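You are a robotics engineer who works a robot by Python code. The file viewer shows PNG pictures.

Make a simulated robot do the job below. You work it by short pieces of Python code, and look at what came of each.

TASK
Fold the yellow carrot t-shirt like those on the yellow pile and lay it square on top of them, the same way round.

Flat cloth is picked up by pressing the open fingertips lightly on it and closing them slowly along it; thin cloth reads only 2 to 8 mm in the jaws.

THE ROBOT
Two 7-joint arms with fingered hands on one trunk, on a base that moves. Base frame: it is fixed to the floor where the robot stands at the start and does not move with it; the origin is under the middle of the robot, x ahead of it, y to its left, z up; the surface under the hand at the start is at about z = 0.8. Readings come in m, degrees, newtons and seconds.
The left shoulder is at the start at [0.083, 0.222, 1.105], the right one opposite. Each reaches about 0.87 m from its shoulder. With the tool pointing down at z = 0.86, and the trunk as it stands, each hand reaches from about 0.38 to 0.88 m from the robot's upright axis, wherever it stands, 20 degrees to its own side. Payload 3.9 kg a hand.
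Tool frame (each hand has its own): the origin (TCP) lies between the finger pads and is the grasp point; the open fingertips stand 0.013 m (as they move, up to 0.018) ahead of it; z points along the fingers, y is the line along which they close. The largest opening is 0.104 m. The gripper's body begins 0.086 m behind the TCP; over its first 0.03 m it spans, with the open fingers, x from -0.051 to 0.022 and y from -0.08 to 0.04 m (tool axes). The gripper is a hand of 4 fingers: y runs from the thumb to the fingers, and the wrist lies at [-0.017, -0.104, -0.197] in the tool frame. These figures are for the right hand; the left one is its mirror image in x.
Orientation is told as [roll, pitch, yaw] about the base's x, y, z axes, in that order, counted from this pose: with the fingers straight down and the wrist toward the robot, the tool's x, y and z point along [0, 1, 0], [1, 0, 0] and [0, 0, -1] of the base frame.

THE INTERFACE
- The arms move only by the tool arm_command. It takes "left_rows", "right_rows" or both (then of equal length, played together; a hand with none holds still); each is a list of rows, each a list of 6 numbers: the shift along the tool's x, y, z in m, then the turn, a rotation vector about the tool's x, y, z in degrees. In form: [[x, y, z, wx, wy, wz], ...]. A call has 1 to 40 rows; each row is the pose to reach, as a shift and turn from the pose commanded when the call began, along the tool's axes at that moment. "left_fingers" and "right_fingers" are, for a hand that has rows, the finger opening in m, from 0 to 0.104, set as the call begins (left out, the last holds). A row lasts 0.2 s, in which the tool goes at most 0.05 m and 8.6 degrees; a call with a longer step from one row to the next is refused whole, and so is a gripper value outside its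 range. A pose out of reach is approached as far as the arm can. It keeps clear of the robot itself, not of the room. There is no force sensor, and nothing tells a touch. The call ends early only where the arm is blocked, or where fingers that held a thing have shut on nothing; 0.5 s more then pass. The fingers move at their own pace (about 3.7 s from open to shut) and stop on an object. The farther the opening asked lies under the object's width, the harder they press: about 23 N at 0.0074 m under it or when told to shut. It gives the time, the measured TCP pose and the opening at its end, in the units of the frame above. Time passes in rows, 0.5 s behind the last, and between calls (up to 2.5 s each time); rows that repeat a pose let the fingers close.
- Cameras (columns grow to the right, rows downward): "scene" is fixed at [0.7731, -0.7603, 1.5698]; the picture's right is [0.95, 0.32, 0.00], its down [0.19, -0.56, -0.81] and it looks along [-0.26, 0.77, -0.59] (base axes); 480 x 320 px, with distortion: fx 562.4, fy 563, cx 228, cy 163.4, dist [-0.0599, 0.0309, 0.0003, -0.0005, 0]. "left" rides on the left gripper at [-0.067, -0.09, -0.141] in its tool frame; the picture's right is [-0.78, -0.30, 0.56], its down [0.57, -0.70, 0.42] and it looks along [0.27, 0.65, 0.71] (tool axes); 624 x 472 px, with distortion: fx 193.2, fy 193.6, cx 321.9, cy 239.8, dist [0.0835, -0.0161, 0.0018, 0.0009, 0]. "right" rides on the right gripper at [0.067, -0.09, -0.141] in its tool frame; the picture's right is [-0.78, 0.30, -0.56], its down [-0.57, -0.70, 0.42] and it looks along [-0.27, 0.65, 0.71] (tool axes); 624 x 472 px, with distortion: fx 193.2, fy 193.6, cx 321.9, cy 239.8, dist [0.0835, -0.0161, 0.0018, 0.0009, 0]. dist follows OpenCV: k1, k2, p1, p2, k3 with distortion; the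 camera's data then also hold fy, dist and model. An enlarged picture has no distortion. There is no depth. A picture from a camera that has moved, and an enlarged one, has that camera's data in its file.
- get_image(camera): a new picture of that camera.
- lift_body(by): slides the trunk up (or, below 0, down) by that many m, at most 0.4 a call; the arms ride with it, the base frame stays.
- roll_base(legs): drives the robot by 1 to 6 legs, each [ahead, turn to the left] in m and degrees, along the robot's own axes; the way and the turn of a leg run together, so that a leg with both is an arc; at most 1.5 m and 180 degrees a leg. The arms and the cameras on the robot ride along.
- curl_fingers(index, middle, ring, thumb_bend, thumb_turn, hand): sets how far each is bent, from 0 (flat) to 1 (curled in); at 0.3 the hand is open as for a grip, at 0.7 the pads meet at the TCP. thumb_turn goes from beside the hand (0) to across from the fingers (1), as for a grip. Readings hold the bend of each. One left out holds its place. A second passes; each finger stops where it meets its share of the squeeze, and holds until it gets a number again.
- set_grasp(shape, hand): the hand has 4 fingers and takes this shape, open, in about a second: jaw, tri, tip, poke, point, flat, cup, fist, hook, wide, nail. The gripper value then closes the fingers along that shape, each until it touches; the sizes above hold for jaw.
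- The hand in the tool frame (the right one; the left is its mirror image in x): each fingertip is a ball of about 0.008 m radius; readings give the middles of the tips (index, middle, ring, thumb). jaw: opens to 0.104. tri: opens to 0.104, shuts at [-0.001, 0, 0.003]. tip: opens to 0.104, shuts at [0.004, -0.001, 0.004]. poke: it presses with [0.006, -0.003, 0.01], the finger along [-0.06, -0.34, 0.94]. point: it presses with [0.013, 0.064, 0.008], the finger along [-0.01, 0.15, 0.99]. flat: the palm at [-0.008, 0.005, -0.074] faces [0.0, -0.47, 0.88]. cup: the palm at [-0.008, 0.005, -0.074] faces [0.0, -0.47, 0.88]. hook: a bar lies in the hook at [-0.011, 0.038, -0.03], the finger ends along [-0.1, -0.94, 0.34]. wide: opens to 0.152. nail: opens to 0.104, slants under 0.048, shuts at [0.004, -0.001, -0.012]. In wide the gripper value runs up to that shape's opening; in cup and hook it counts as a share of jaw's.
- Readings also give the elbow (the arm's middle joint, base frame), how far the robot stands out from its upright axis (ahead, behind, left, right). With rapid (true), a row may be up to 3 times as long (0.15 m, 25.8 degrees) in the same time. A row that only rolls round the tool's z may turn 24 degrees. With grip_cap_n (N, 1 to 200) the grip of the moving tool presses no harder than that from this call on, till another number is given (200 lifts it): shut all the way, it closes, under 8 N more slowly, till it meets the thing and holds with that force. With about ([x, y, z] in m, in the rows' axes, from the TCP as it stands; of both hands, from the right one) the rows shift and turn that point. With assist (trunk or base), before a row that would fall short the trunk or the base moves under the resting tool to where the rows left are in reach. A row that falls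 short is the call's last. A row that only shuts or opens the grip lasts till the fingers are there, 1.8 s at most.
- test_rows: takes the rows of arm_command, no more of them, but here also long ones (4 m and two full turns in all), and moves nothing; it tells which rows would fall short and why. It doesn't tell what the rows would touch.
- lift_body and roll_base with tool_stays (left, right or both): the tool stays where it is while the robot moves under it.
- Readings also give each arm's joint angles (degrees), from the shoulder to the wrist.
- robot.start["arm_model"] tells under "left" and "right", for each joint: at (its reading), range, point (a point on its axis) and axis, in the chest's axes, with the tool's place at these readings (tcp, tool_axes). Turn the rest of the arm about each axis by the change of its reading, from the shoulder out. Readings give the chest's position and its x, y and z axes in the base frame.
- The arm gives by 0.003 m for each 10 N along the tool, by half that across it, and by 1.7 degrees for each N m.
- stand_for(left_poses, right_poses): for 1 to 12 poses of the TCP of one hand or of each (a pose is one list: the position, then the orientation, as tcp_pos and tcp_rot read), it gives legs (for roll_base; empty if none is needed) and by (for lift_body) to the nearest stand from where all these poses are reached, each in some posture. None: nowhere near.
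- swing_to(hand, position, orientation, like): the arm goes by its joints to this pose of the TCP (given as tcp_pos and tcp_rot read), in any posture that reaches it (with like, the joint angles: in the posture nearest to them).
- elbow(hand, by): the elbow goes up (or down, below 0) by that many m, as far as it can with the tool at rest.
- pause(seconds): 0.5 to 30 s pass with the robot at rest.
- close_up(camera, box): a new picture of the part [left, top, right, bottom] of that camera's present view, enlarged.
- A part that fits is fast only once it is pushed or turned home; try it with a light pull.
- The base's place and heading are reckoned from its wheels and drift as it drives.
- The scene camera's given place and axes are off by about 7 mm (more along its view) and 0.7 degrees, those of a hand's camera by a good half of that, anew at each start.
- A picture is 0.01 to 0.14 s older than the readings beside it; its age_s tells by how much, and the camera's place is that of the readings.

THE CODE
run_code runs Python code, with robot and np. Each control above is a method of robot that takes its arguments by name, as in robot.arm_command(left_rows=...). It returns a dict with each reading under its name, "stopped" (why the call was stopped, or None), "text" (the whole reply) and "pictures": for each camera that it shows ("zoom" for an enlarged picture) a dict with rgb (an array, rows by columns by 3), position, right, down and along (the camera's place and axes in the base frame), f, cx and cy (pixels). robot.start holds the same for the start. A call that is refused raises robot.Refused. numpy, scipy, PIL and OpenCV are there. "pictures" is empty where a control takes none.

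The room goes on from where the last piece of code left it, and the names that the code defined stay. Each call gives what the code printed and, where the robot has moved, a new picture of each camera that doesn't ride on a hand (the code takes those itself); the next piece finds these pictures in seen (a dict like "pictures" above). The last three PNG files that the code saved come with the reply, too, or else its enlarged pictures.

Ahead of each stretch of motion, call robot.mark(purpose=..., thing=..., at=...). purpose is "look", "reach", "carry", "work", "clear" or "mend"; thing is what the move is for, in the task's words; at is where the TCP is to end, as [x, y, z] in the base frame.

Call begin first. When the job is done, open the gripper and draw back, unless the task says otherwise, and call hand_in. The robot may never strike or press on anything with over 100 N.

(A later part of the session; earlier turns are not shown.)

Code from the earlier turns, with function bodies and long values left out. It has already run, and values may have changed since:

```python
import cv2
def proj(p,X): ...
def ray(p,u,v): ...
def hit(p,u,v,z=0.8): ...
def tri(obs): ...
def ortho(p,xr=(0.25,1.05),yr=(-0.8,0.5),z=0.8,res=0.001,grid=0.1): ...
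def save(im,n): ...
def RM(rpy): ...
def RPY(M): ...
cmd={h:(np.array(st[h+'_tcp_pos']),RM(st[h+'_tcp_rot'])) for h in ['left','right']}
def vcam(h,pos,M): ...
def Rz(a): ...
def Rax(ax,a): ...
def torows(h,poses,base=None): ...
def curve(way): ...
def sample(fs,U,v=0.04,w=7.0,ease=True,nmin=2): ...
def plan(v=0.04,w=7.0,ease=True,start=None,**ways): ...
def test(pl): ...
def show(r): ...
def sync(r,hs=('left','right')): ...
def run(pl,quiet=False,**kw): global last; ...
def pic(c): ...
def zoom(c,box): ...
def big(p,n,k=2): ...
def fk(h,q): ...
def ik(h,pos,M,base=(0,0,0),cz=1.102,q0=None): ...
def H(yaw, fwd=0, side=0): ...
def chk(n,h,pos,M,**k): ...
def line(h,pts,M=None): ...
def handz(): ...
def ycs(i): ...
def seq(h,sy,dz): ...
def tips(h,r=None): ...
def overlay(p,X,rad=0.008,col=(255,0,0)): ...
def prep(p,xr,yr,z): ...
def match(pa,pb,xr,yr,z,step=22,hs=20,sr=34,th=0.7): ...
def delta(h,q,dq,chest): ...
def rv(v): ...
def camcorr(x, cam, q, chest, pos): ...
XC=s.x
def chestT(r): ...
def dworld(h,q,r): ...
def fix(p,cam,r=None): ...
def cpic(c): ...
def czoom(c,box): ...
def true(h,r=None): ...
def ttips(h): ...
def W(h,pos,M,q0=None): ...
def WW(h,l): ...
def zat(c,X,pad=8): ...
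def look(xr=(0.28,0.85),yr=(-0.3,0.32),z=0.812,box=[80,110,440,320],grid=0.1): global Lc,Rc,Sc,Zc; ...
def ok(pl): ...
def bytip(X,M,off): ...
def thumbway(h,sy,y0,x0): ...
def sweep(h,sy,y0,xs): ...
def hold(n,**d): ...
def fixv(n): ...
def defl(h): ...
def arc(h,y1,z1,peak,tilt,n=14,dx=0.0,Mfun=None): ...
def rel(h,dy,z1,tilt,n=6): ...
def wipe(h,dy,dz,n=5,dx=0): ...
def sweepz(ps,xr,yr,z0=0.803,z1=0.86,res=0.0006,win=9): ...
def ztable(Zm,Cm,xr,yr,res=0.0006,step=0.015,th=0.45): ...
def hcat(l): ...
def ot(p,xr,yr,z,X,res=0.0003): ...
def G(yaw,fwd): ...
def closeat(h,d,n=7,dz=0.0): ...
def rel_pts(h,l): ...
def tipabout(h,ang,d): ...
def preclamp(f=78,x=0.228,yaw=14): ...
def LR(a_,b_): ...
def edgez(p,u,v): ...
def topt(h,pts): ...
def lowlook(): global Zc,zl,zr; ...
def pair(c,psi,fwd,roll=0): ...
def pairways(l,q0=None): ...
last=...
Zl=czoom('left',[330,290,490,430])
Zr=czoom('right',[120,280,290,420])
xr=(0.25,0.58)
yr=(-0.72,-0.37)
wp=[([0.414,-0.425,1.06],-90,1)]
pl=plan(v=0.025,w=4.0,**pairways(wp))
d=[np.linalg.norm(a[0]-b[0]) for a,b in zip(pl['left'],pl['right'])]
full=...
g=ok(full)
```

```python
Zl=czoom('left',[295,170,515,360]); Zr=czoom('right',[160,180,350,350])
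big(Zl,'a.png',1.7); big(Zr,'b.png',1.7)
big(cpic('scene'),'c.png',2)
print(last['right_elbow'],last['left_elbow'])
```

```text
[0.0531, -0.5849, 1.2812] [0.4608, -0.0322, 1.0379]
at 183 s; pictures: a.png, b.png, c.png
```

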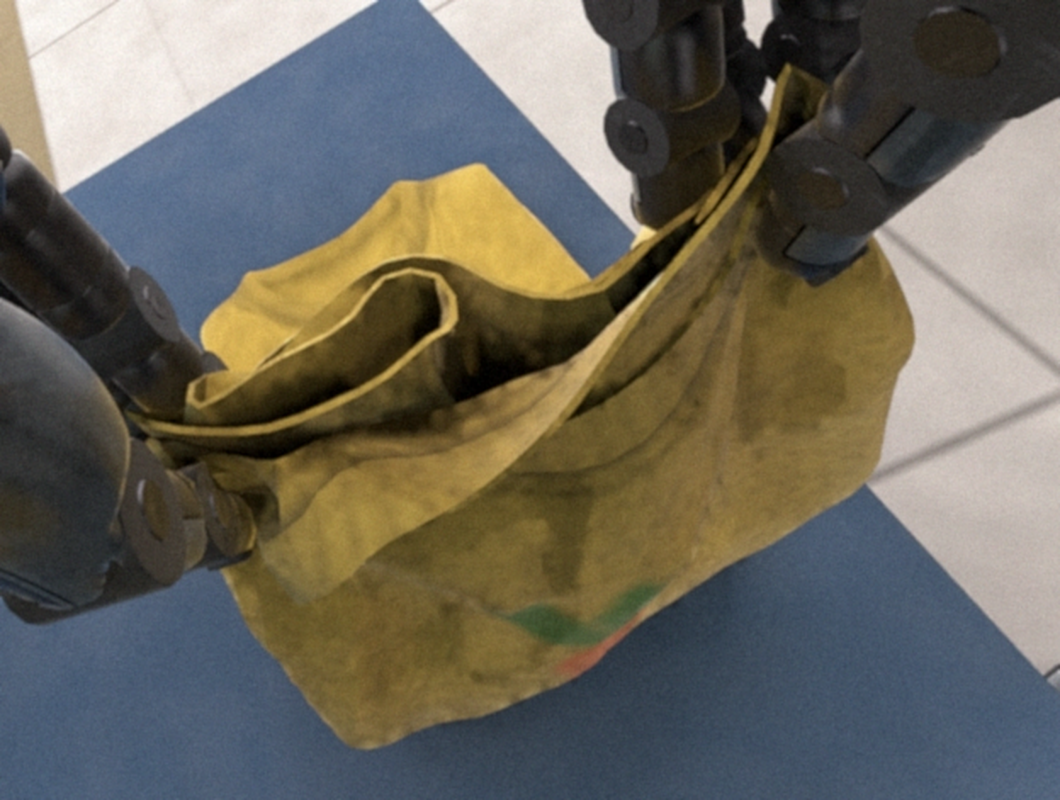

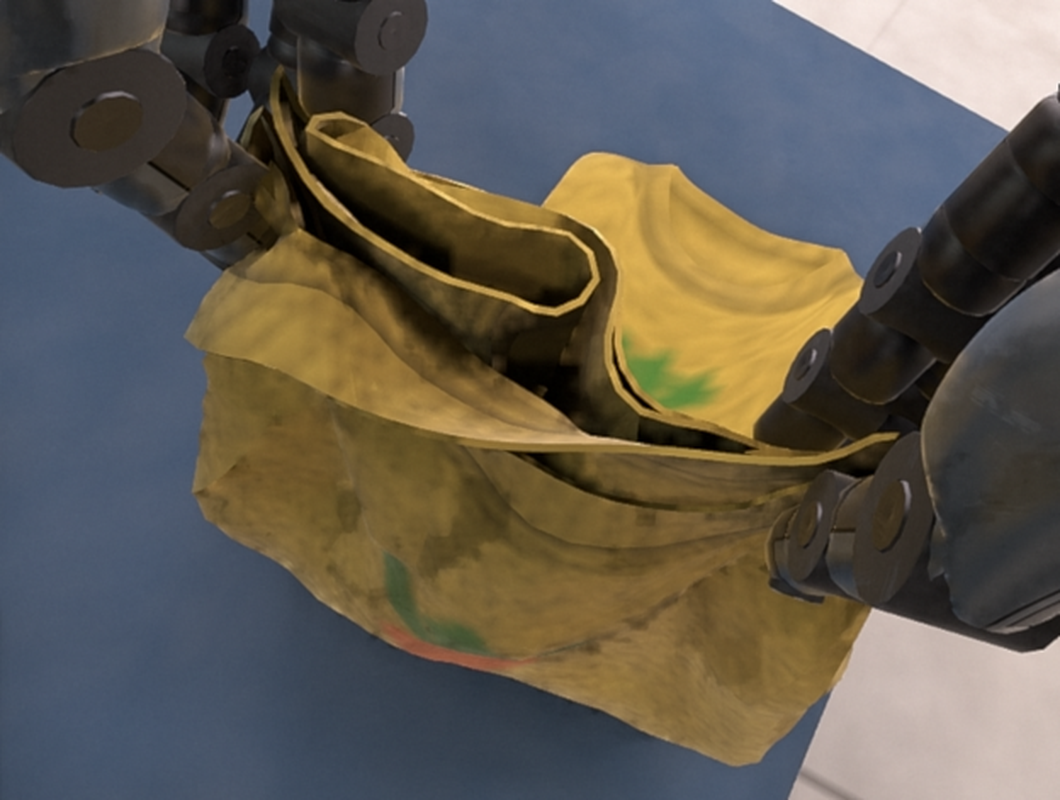

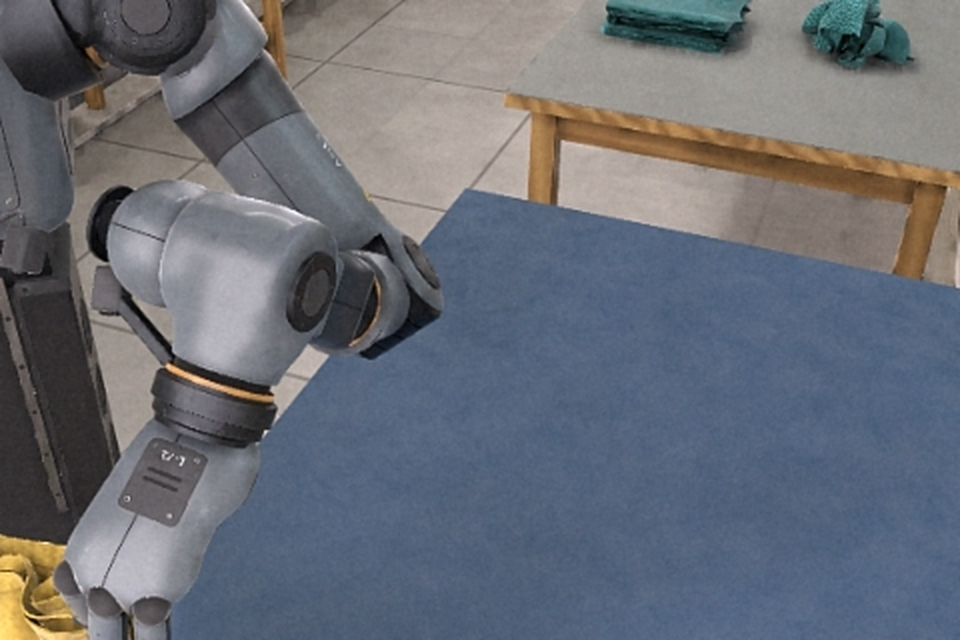

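```python
def ov(p,pts,k=1.7):
    im=cv2.resize(np.ascontiguousarray(p['rgb']),None,fx=k,fy=k,interpolation=cv2.INTER_CUBIC)
    for X in pts:
        uv=proj(p,np.array(X))*k; d=np.dot(np.array(X)-p['position'],p['along'])
        cv2.circle(im,(int(uv[0]),int(uv[1])),int(0.008/d*p['f']*k),(255,0,0),1)
    return im
T=np.vstack([ttips('left'),ttips('right')])
save(ov(Zl,T),'a.png'); save(ov(Zr,T),'b.png')
print(np.round(T,4))
print(np.round(XC,4))
```

```text
[[ 0.4683 -0.4281  1.0562]
 [ 0.4863 -0.4279  1.0548]
 [ 0.5045 -0.4243  1.0553]
 [ 0.4795 -0.4114  1.0558]
 [ 0.3676 -0.4209  1.0629]
 [ 0.3508 -0.4268  1.0559]
 [ 0.3318 -0.4212  1.0563]
 [ 0.3556 -0.4042  1.0597]]
[ 0.3455  0.1992  0.035  -0.1754  0.3231 -0.2788  0.0073 -0.4666 -2.2042 -2.8751 -0.0242 -0.2106  0.084  -0.7856  0.1018  0.4874  0.2408 -1.2039  0.0954 -0.2564 -1.5696 -0.9825  0.8038  0.2019
 -0.3469  0.0075 -7.3302  3.8308  5.5214 -0.0769 -0.352  -0.472   3.1286]
at 183 s; pictures: a.png, b.png
```

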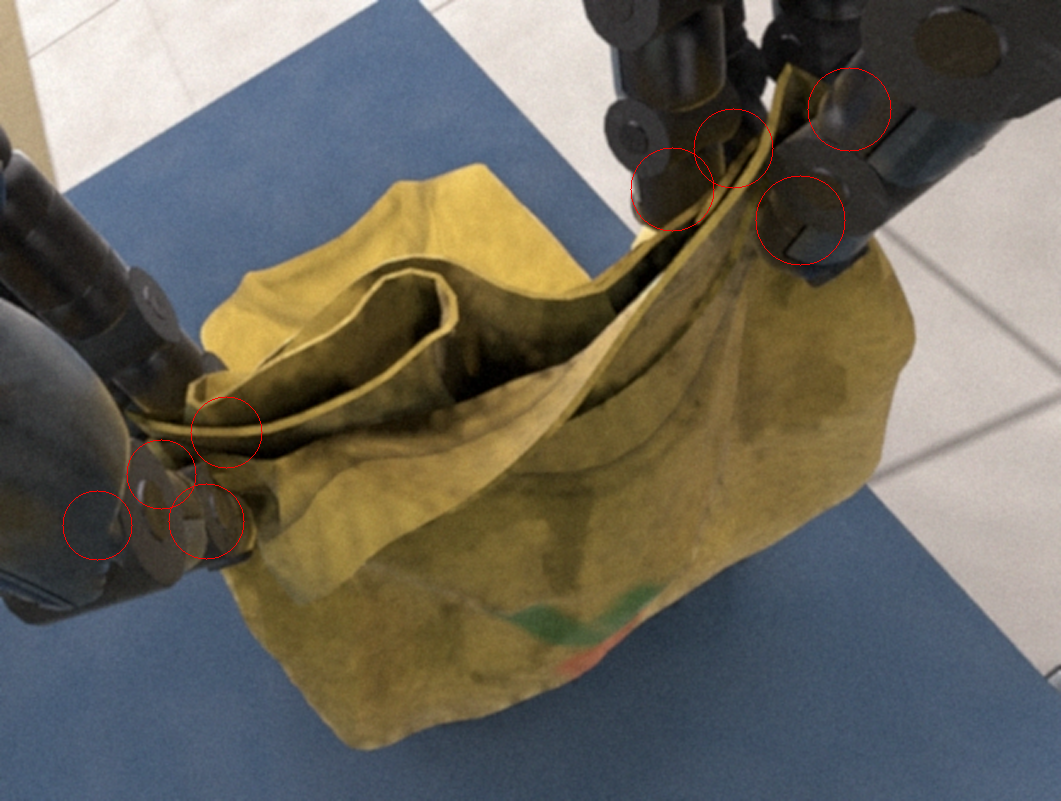

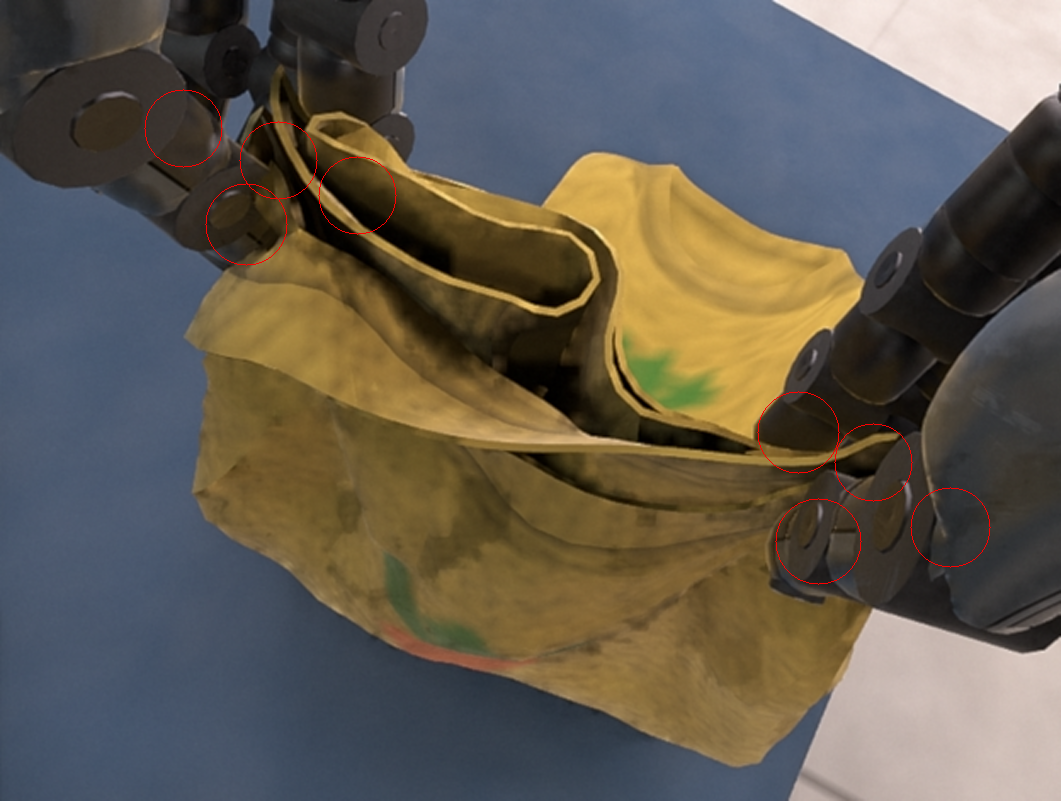

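```python
k=1.7
def t2(a,b): 
    X,e=tri([(Zl,a[0]/k,a[1]/k),(Zr,b[0]/k,b[1]/k)]); return np.round(X,4),np.round(e[0]*1000,1)
print('botL',t2((365,747),(203,515)),t2((345,740),(195,492)))
print('botR',t2((870,482),(750,765)),t2((880,465),(770,755)))
print('carrot',t2((570,675),(420,650)))
print('neckL',t2((305,602),(187,338)))
print('neckR',t2((787,66),(897,436)))
print('loop',t2((455,300),(597,270)),'Uturn',t2((190,400),(310,125)))
print('hemR',t2((610,292),(640,412)))
print('leaf',t2((505,613),(388,555)))
print('pile neckL',t2((247,273),(672,165)),'neckR',t2((398,182),(838,248)),'shL',t2((202,335),(590,153)))
Sz=czoom('scene',[0,240,100,320]); big(Sz,'a.png',1.3)
```

```text
botL (array([ 0.4894, -0.3836,  0.9594]), np.float64(0.4)) (array([ 0.4926, -0.3861,  0.9648]), np.float64(0.6))
botR (array([ 0.3324, -0.3969,  0.9223]), np.float64(0.9)) (array([ 0.3288, -0.3995,  0.9274]), np.float64(1.9))
carrot (array([ 0.4326, -0.3864,  0.9187]), np.float64(0.4))
neckL (array([ 0.4635, -0.3822,  1.0679]), np.float64(0.4))
neckR (array([ 0.3541, -0.4115,  1.0915]), np.float64(0.2))
loop (array([ 0.4138, -0.4199,  1.0759]), np.float64(4.1)) Uturn (array([ 0.464 , -0.4155,  1.0896]), np.float64(0.1))
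hemR (array([ 0.3934, -0.4004,  1.0786]), np.float64(1.0))
leaf (array([ 0.4374, -0.3879,  0.99  ]), np.float64(0.7))
pile neckL (array([ 0.4717, -0.6377,  0.8733]), np.float64(0.5)) neckR (array([ 0.3793, -0.6297,  0.8821]), np.float64(1.0)) shL (array([ 0.5119, -0.6294,  0.8603]), np.float64(2.2))
at 183 s; pictures: a.png
```

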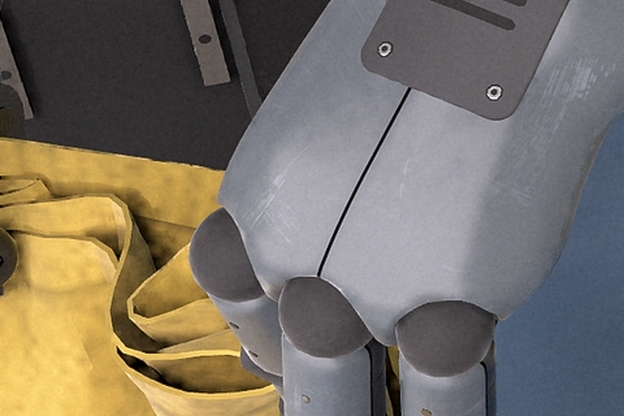

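```python
def pair2(c,psi,fwd,sp=0.0):
    d=pair(c,psi,fwd); l=Rz(psi)@np.array([0,1,0.])
    return {'left':(d['left'][0]+l*sp/2,d['left'][1]),'right':(d['right'][0]-l*sp/2,d['right'][1])}
def ways2(l):
    out={'left':[],'right':[]}
    for a in l:
        for h,(p,M) in pair2(*a).items(): out[h].append(W(h,p,M))
    return out
wp=[([0.425,-0.447,1.035],-90,-5,0.003),([0.426,-0.53,0.975],-90,-20,0.005),([0.426,-0.607,0.893],-90,-35,0.005)]
pl=plan(v=0.018,w=4.0,**ways2(wp))
if ok(pl):
    robot.mark(purpose='carry',thing='yellow carrot t-shirt',at=[0.426,-0.607,0.893])
    r=run(pl)
    Lc,Rc=cpic('left'),cpic('right')
    save(np.hstack([Lc['rgb'],Rc['rgb']]),'a.png')
    for h in ('left','right'): print(h,true(h)[0])
    box=[[x,y,z] for x in (0.32,0.52) for y in (-0.42,-0.67) for z in (0.85,0.9)]
    Zl,Zr=zat('left',box),zat('right',box); big(Zl,'b.png',1.6); big(Zr,'c.png',1.6)
```

```text
17 rows ok
left [ 0.4876 -0.6066  0.891 ] [-7.8, 33.6, -90.6] w 0.0 err mm [-0.8 -0.6  0.2] J [64.0, 6.4, -39.4, 33.9, 52.0, -81.8, -2.1]
right [ 0.3625 -0.607   0.8936] [16.9, 36.7, -89.1] w 0.0 err mm [-0.2  0.3  0. ] J [64.3, 47.5, -82.8, 96.5, 70.7, -58.0, 110.5]
stopped: None | clock 186.7 | chest [0.0679, -0.1172, 1.2767] | base [0.0717, -0.1172, -54.9]
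left [ 0.48954492 -0.60659641  0.89398568]
right [ 0.36175833 -0.60749956  0.89210779]
at 188 s; pictures: scene, a.png, b.png, c.png
```

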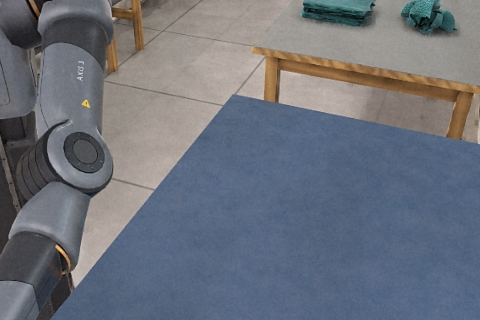

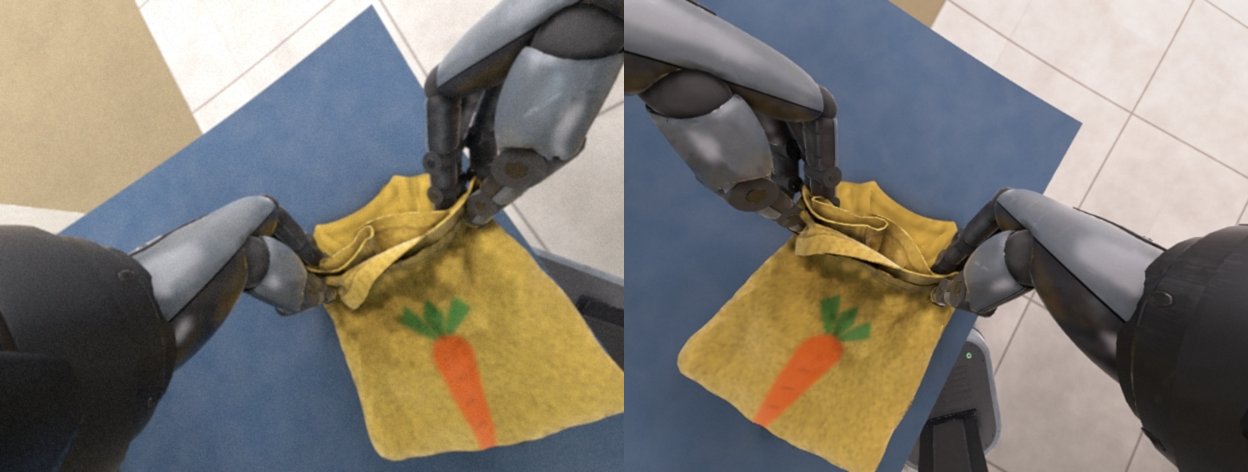

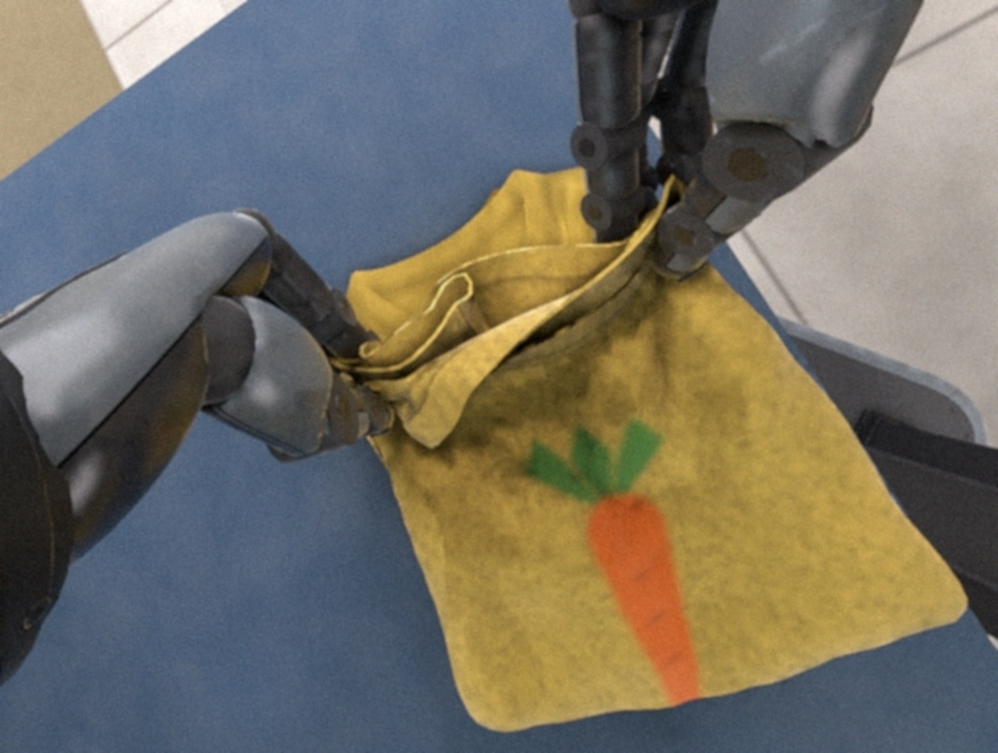

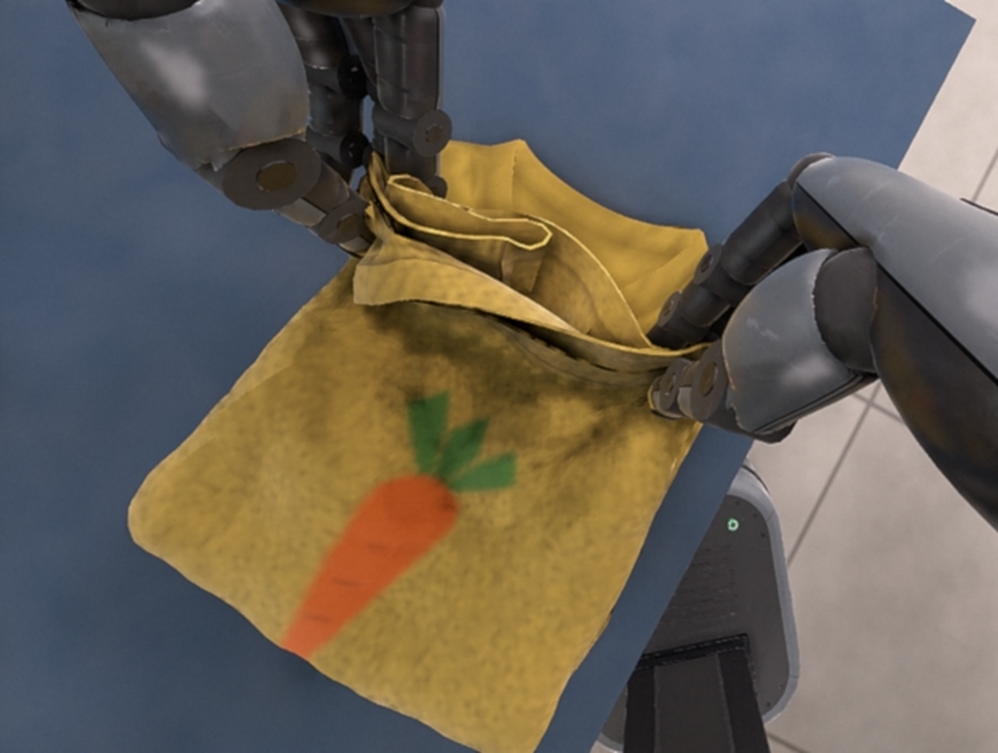

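```python
k=1.6
def t2(a,b): 
    X,e=tri([(Zl,a[0]/k,a[1]/k),(Zr,b[0]/k,b[1]/k)]); return np.round(X,4),np.round(e[0]*1000,1)
print('cornerL',t2((490,728),(128,522)))
print('carrot end',t2((685,702),(295,652)))
print('carrot top',t2((620,495),(428,478)))
print('leafL',t2((535,442),(445,392)),'leafR',t2((662,437),(515,485)),'leafM',t2((582,428),(487,420)))
print('neckL',t2((433,446),(355,302)),'neckR',t2((672,177),(712,343)))
print('pile neckL',t2((355,271),(522,140)),'neckR',t2((515,170),(701,230)))
xr=(0.28,0.56); yr=(-0.70,-0.38)
save(np.hstack([ortho(p,xr,yr,z=0.878,res=0.0005,grid=0.05) for p in (Lc,Rc)]),'a.png')
save(np.hstack([ortho(p,xr,yr,z=0.857,res=0.0005,grid=0.05) for p in (Lc,Rc)]),'b.png')
```

```text
cornerL (array([ 0.5149, -0.4629,  0.8941]), np.float64(1.7))
carrot end (array([ 0.443 , -0.4384,  0.8855]), np.float64(0.9))
carrot top (array([ 0.4245, -0.527 ,  0.9045]), np.float64(1.4))
leafL (array([ 0.4401, -0.5482,  0.882 ]), np.float64(0.8)) leafR (array([ 0.397 , -0.5303,  0.8881]), np.float64(0.5)) leafM (array([ 0.4201, -0.5442,  0.88  ]), np.float64(1.1))
neckL (array([ 0.4752, -0.5725,  0.9067]), np.float64(0.8)) neckR (array([ 0.3563, -0.6162,  0.9175]), np.float64(0.6))
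pile neckL (array([ 0.4754, -0.6616,  0.8478]), np.float64(0.7)) neckR (array([ 0.3746, -0.6623,  0.8466]), np.float64(0.7))
at 188 s; pictures: a.png, b.png
```

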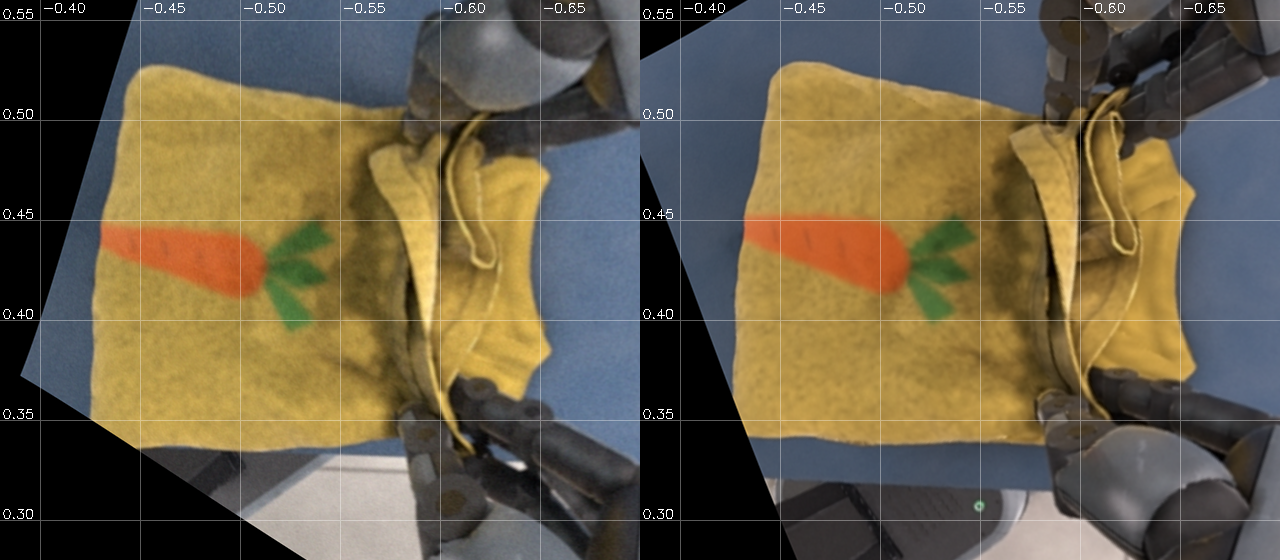

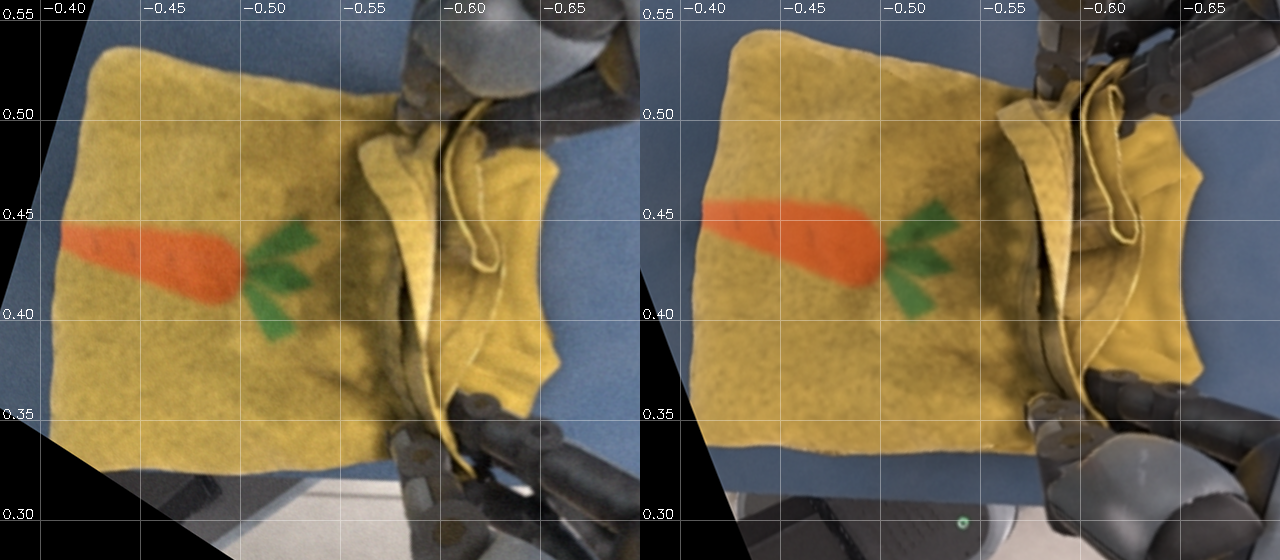

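```python
xr=(0.30,0.55); yr=(-0.69,-0.40)
ims=[]
for z in (0.885,0.895):
    a,b=[ortho(p,xr,yr,z=z,res=0.0005,grid=0.05) for p in (Lc,Rc)]
    g=np.dstack([a[...,0],b[...,0],b[...,0]]); ims.append(cv2.addWeighted(a,0.5,b,0.5,0))
save(np.hstack(ims),'a.png')
```

```text
at 188 s; pictures: a.png
```

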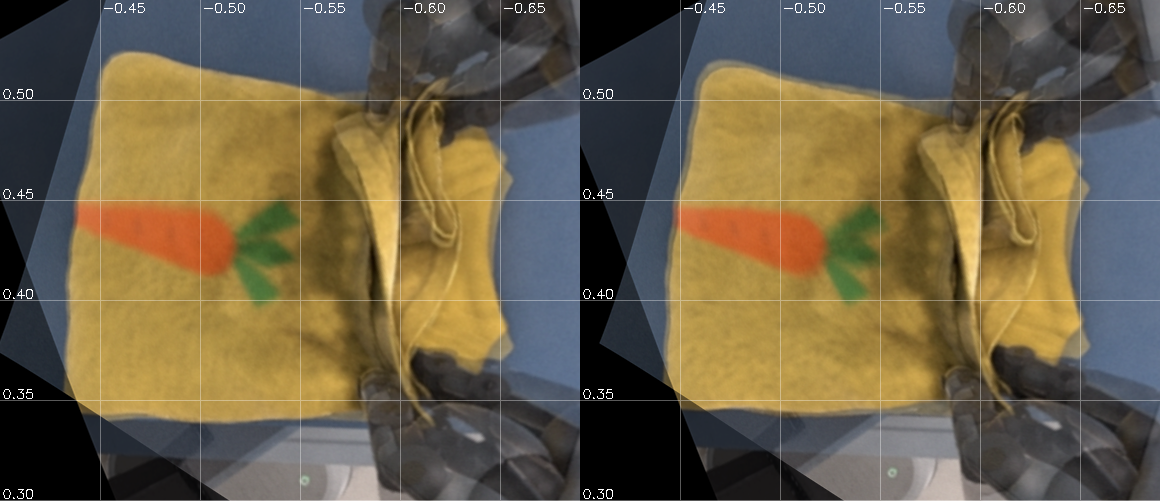

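```python
xr=(0.33,0.53); yr=(-0.67,-0.42)
Zm,Cm=sweepz([Zl,Zr],xr,yr,z0=0.84,z1=0.93)
ztable(Zm,Cm,xr,yr,th=0.4)
```

```text
-428 -442 -458 -473 -488 -503 -518 -533 -548 -563 -578 -593 -608 -623 -638 -653 -668
0.523   55    .   81   85   86   87   85   84   83   79    .    .    .    .    .    .    .
0.508   63   68   80   86   87   87   85   84   83   80    .    .    .    .    .    .    .
0.493   66   71   83    .    .    .   91    .   86    .    .    .    .    .    .    .    .
0.478   68   71    .   93    .    .   95    .   75    .  104   62  109   89  102   51  127
0.463   75   76   85    .    .    .   97    .    .    .    .   75    .    .   47   40   40
0.448   69   77   88   95   94   94   82   81   80    .    .   80   92  119    .   40   40
0.432   72   79    .    .   92   75   81   81   81   56    .  130   99    .    .   40   40
0.417   72   81   90   86   88   87   83   85   82   80   69   77   86    .   79   40   40
0.402   73   82   91   90   87   86   87   90   89   85   81   84   89   89   84   65   51
0.387   73   83   92   93   90   89   91   91   88   84   84   50   95   91   51   55   55
0.372   74   83   96   97   95   93   95   98   86   87   93  108  120    .  104   45  129
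0.357   73    .    .   94   92   91   93    .   89   85   93    .  120    .    .  124   90
0.342    .    .    .   94   89   89   88   86   86   75  109  125    .    .    .   48  102
at 188 s; pictures: none, as the robot has not moved
```

```python
tl,tr=true('left'),true('right')
Rr=Rz(4)
pl=plan(v=0.008,w=3.0,left=[W('left',tl[0]+[-0.001,-0.005,-0.003],Rr@tl[1])],right=[W('right',tr[0]+[0.0,-0.021,-0.003],Rr@tr[1])])
if ok(pl):
    robot.mark(purpose='carry',thing='yellow carrot t-shirt',at=[0.425,-0.62,0.89])
    r=run(pl)
    Lc,Rc=cpic('left'),cpic('right')
    for h in ('left','right'): print(h,true(h)[0])
    box=[[x,y,z] for x in (0.32,0.52) for y in (-0.42,-0.67) for z in (0.85,0.9)]
    Zl,Zr=zat('left',box),zat('right',box); big(Zl,'b.png',1.6); big(Zr,'c.png',1.6)
    xr=(0.28,0.56); yr=(-0.70,-0.38)
    save(np.hstack([ortho(p,xr,yr,z=0.88,res=0.0005,grid=0.05) for p in (Lc,Rc)]),'a.png')
```

```text
5 rows ok
left [ 0.486  -0.6124  0.8881] [-7.9, 33.6, -86.8] w 0.0 err mm [-0.8 -0.6  0. ] J [66.0, 4.6, -39.5, 28.9, 52.6, -79.6, 0.0]
right [ 0.3631 -0.6283  0.8918] [17.0, 36.6, -85.1] w 0.0 err mm [ 0.1 -0.3  0.8] J [64.8, 46.2, -82.0, 91.2, 74.7, -57.4, 101.2]
stopped: None | clock 191.7 | chest [0.0679, -0.1173, 1.2767] | base [0.0718, -0.1172, -54.9]
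left [ 0.48792624 -0.61242821  0.89112654]
right [ 0.36197146 -0.62894257  0.88981569]
at 192 s; pictures: scene, b.png, c.png, a.png
```

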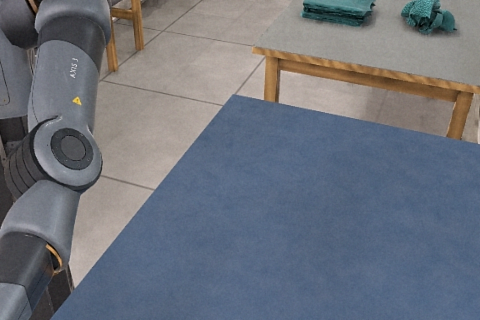

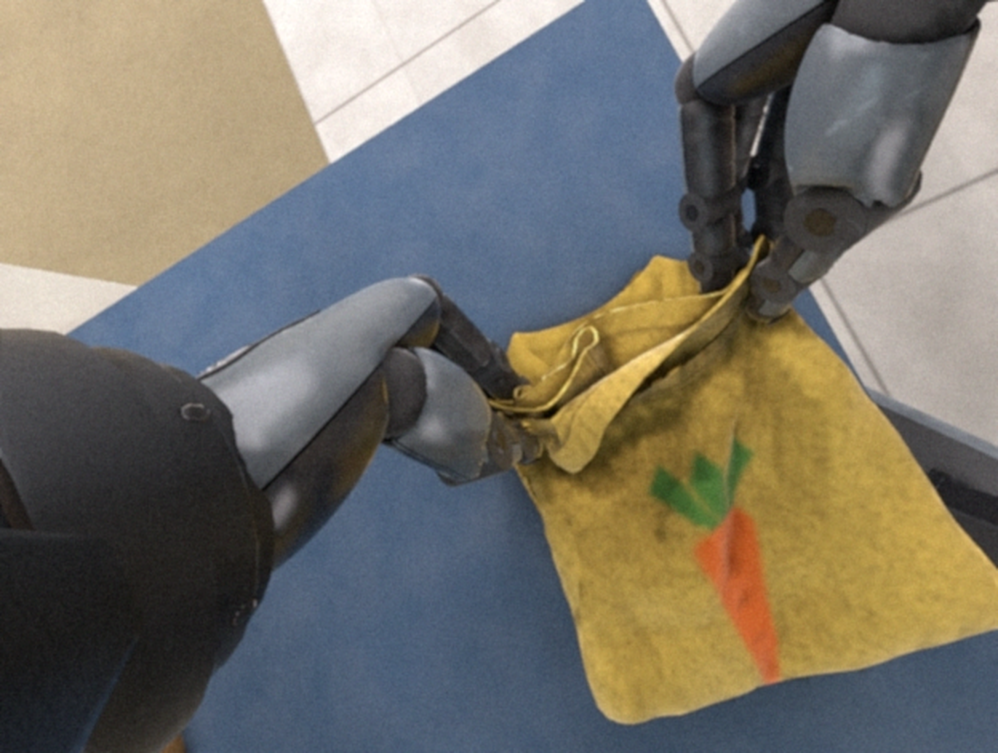

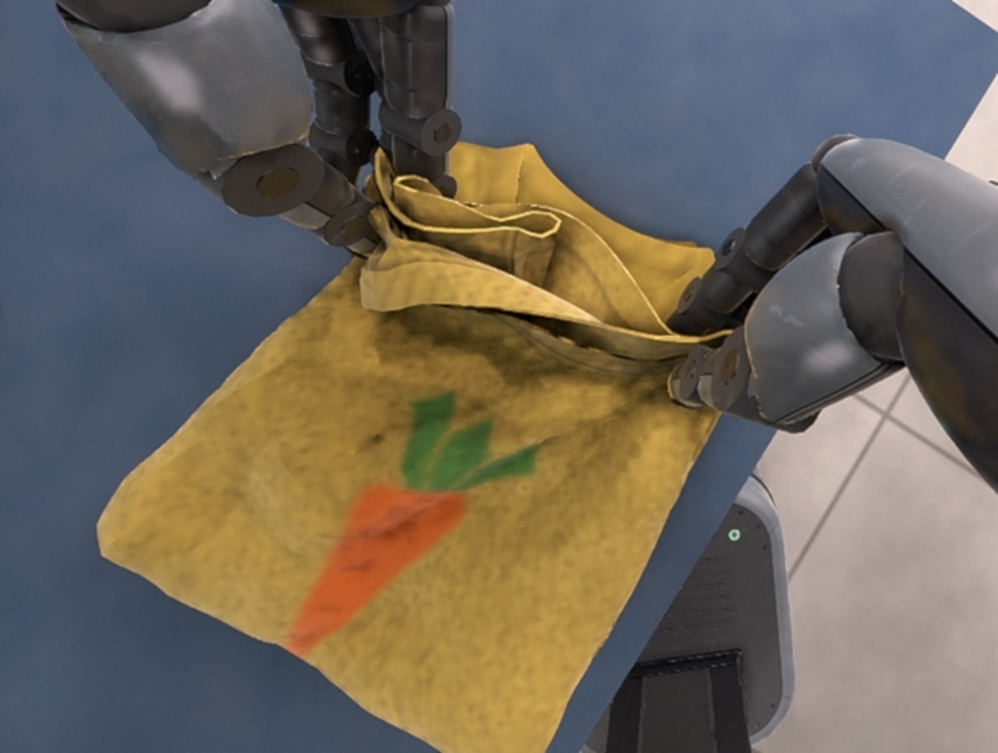

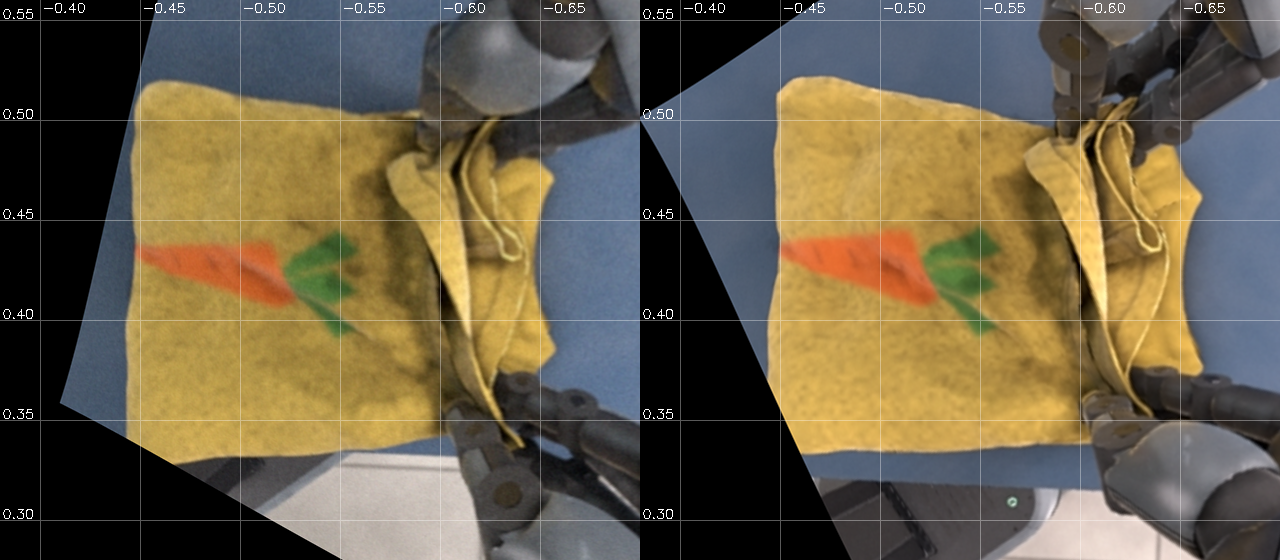

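```python
tl,tr=true('left'),true('right')
def pitch(M,a,psi=-86): return Rz(psi)@Rax([0,1,0],-a)@Rz(-psi)@M
pl=plan(v=0.002,w=1.0,left=[W('left',tl[0]+[0,-0.008,0.002],pitch(tl[1],5))],right=[W('right',tr[0]+[0.0,-0.008,0.002],pitch(tr[1],5))])
print(np.round(pitch(tl[1],5)[:,2],2),np.round(tl[1][:,2],2))
if ok(pl):
    robot.mark(purpose='clear',thing='yellow carrot t-shirt',at=[0.425,-0.628,0.892])
    r=run(pl,left_fingers=0.048,right_fingers=0.048)
    Lc,Rc=cpic('left'),cpic('right')
    for h in ('left','right'): print(h,true(h)[0],np.round(ttips(h),3))
    box=[[x,y,z] for x in (0.33,0.51) for y in (-0.52,-0.68) for z in (0.85,0.9)]
    Zl,Zr=zat('left',box),zat('right',box); big(Zl,'b.png',1.6); big(Zr,'c.png',1.6)
    xr=(0.28,0.56); yr=(-0.70,-0.38)
    save(np.hstack([ortho(p,xr,yr,z=0.878,res=0.0005,grid=0.05) for p in (Lc,Rc)]),'a.png')
```

```text
[-0.17  0.47 -0.87] [-0.17  0.54 -0.82]
7 rows ok
left [ 0.4856 -0.6213  0.8901] [-7.9, 28.7, -86.8] w 0.048 err mm [-0.2 -0.7 -0.3] J [60.3, 8.0, -37.8, 40.6, 49.4, -78.8, 3.0]
right [ 0.3629 -0.637   0.894 ] [16.6, 31.7, -85.4] w 0.0475 err mm [ 0.2 -0.4  0.6] J [65.8, 47.1, -84.3, 93.3, 68.7, -56.7, 105.3]
stopped: None | clock 193.4 | chest [0.068, -0.1173, 1.2772] | base [0.0718, -0.1172, -54.9]
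left [ 0.48765128 -0.6212706   0.89291714] [[ 0.478 -0.649  0.875]
 [ 0.5   -0.646  0.872]
 [ 0.521 -0.645  0.873]
 [ 0.485 -0.59   0.906]]
right [ 0.36203574 -0.6373099   0.89229711] [[ 0.375 -0.663  0.875]
 [ 0.354 -0.662  0.87 ]
 [ 0.333 -0.663  0.868]
 [ 0.36  -0.608  0.907]]
at 193 s; pictures: scene, b.png, c.png, a.png
```

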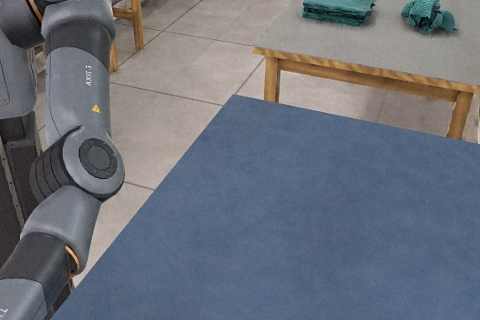

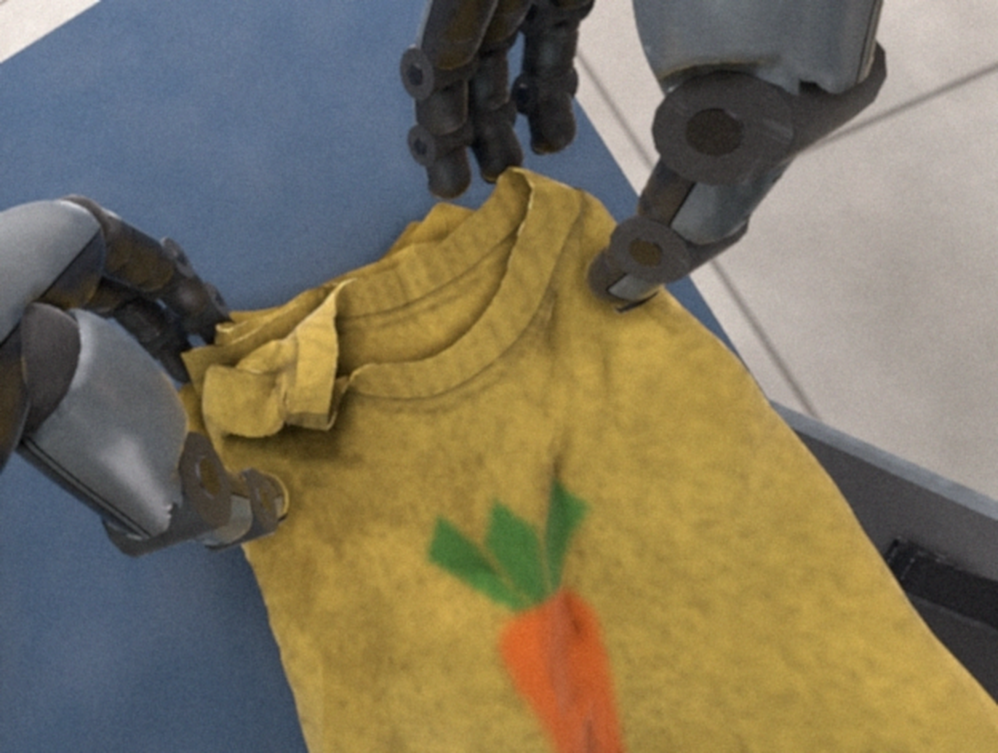

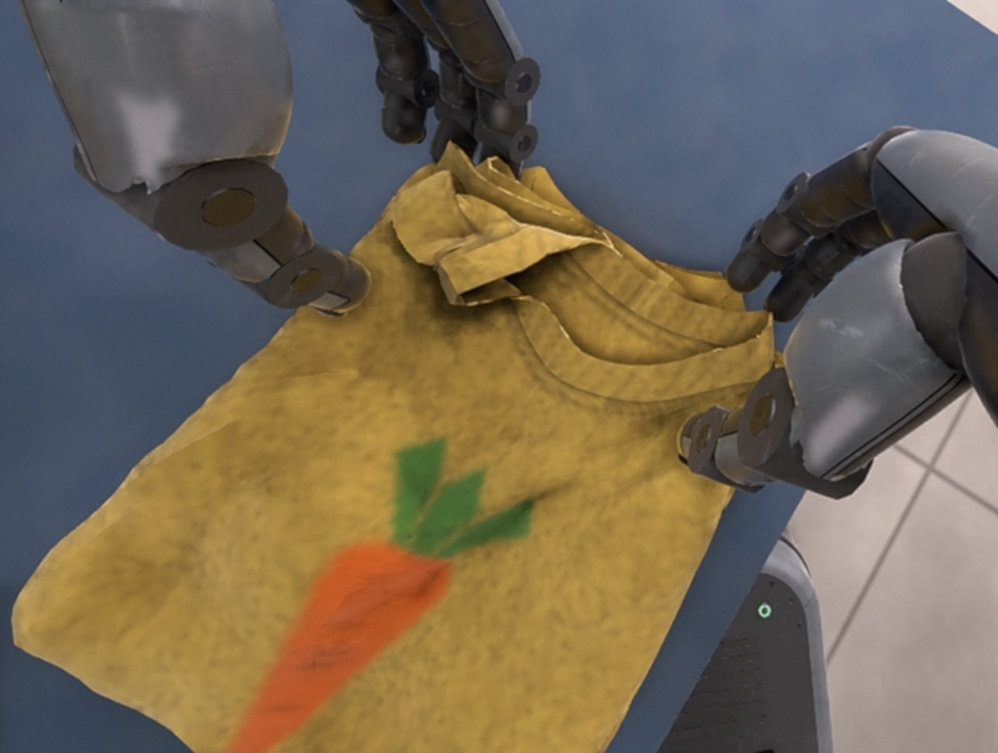

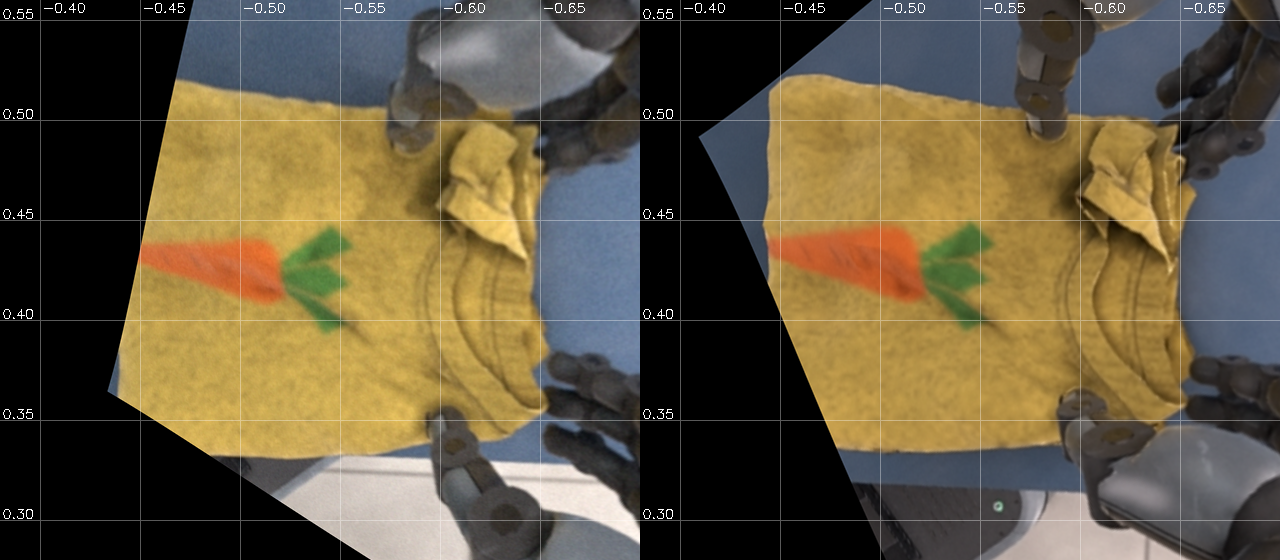

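```python
box=[[x,y,z] for x in (0.42,0.51) for y in (-0.575,-0.665) for z in (0.86,0.9)]
Zl,Zr=zat('left',box,pad=3),zat('right',box,pad=3); big(Zl,'a.png',1.6); big(Zr,'b.png',1.6)
xr=(0.41,0.52); yr=(-0.67,-0.56)
Zm,Cm=sweepz([Zl,Zr],xr,yr,z0=0.845,z1=0.92,res=0.0003,win=9)
ztable(Zm,Cm,xr,yr,res=0.0003,step=0.007,th=0.45)
save(np.hstack([ortho(p,xr,yr,z=0.885,res=0.0002,grid=0.02) for p in (Zl,Zr)]),'c.png')
```

```text
-564 -570 -578 -584 -592 -598 -606 -612 -620 -626 -634 -641 -648 -655 -662 -669
0.517    .    .    .    .    .    .    .    .    .    .    .    .    .    .    .    .
0.510    .    .    .    .    .    .    .    .    .  120    .   67   69   70    .    .
0.503    .    .    .    .    .    .   83   81    .    .    .    .    .   70  104   51
0.496    .   46    .    .    .    .   83   83   87   90    .   75   77    .    .    .
0.489    .    .    .  119    .    .    .   88   90   89    .    .    .    .    .    .
0.482   59    .    .    .   97   97   86   87   92   92   90   82    .    .   86   89
0.475   78   77   76   75   98   79    .    .    .   91    .   83   73   72   82   84
0.468   79   74   73   74    .    .    .    .    .   88   84   78    .    .  115   71
0.461   78   75   74    .    .    .    .    .    .    .    .   70   93    .   45    .
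0.454   77   77   77    .    .    .    .  102  100   98    .   45   79   45   45    .
0.447   81   78   76   74    .    .   89  103  101   97    .   61   55   53    .    .
0.440   96   77   74   74   73   73   73   96   98   95   93    .   59   59    .    .
0.432    .   53   76   75   72   73   74   71   70   94   91   88    .   55    .    .
0.425    .   54   76   74   73   73   74   73   69   69   70   72   57   56    .    .
0.418    .    .    .   77   75   77   76   67   66   66   69   69   56   56    .    .
0.411    .    .    .   80   75   80   83   68   67   64   68   65   54   53    .    .
at 193 s; pictures: a.png, b.png, c.png
```

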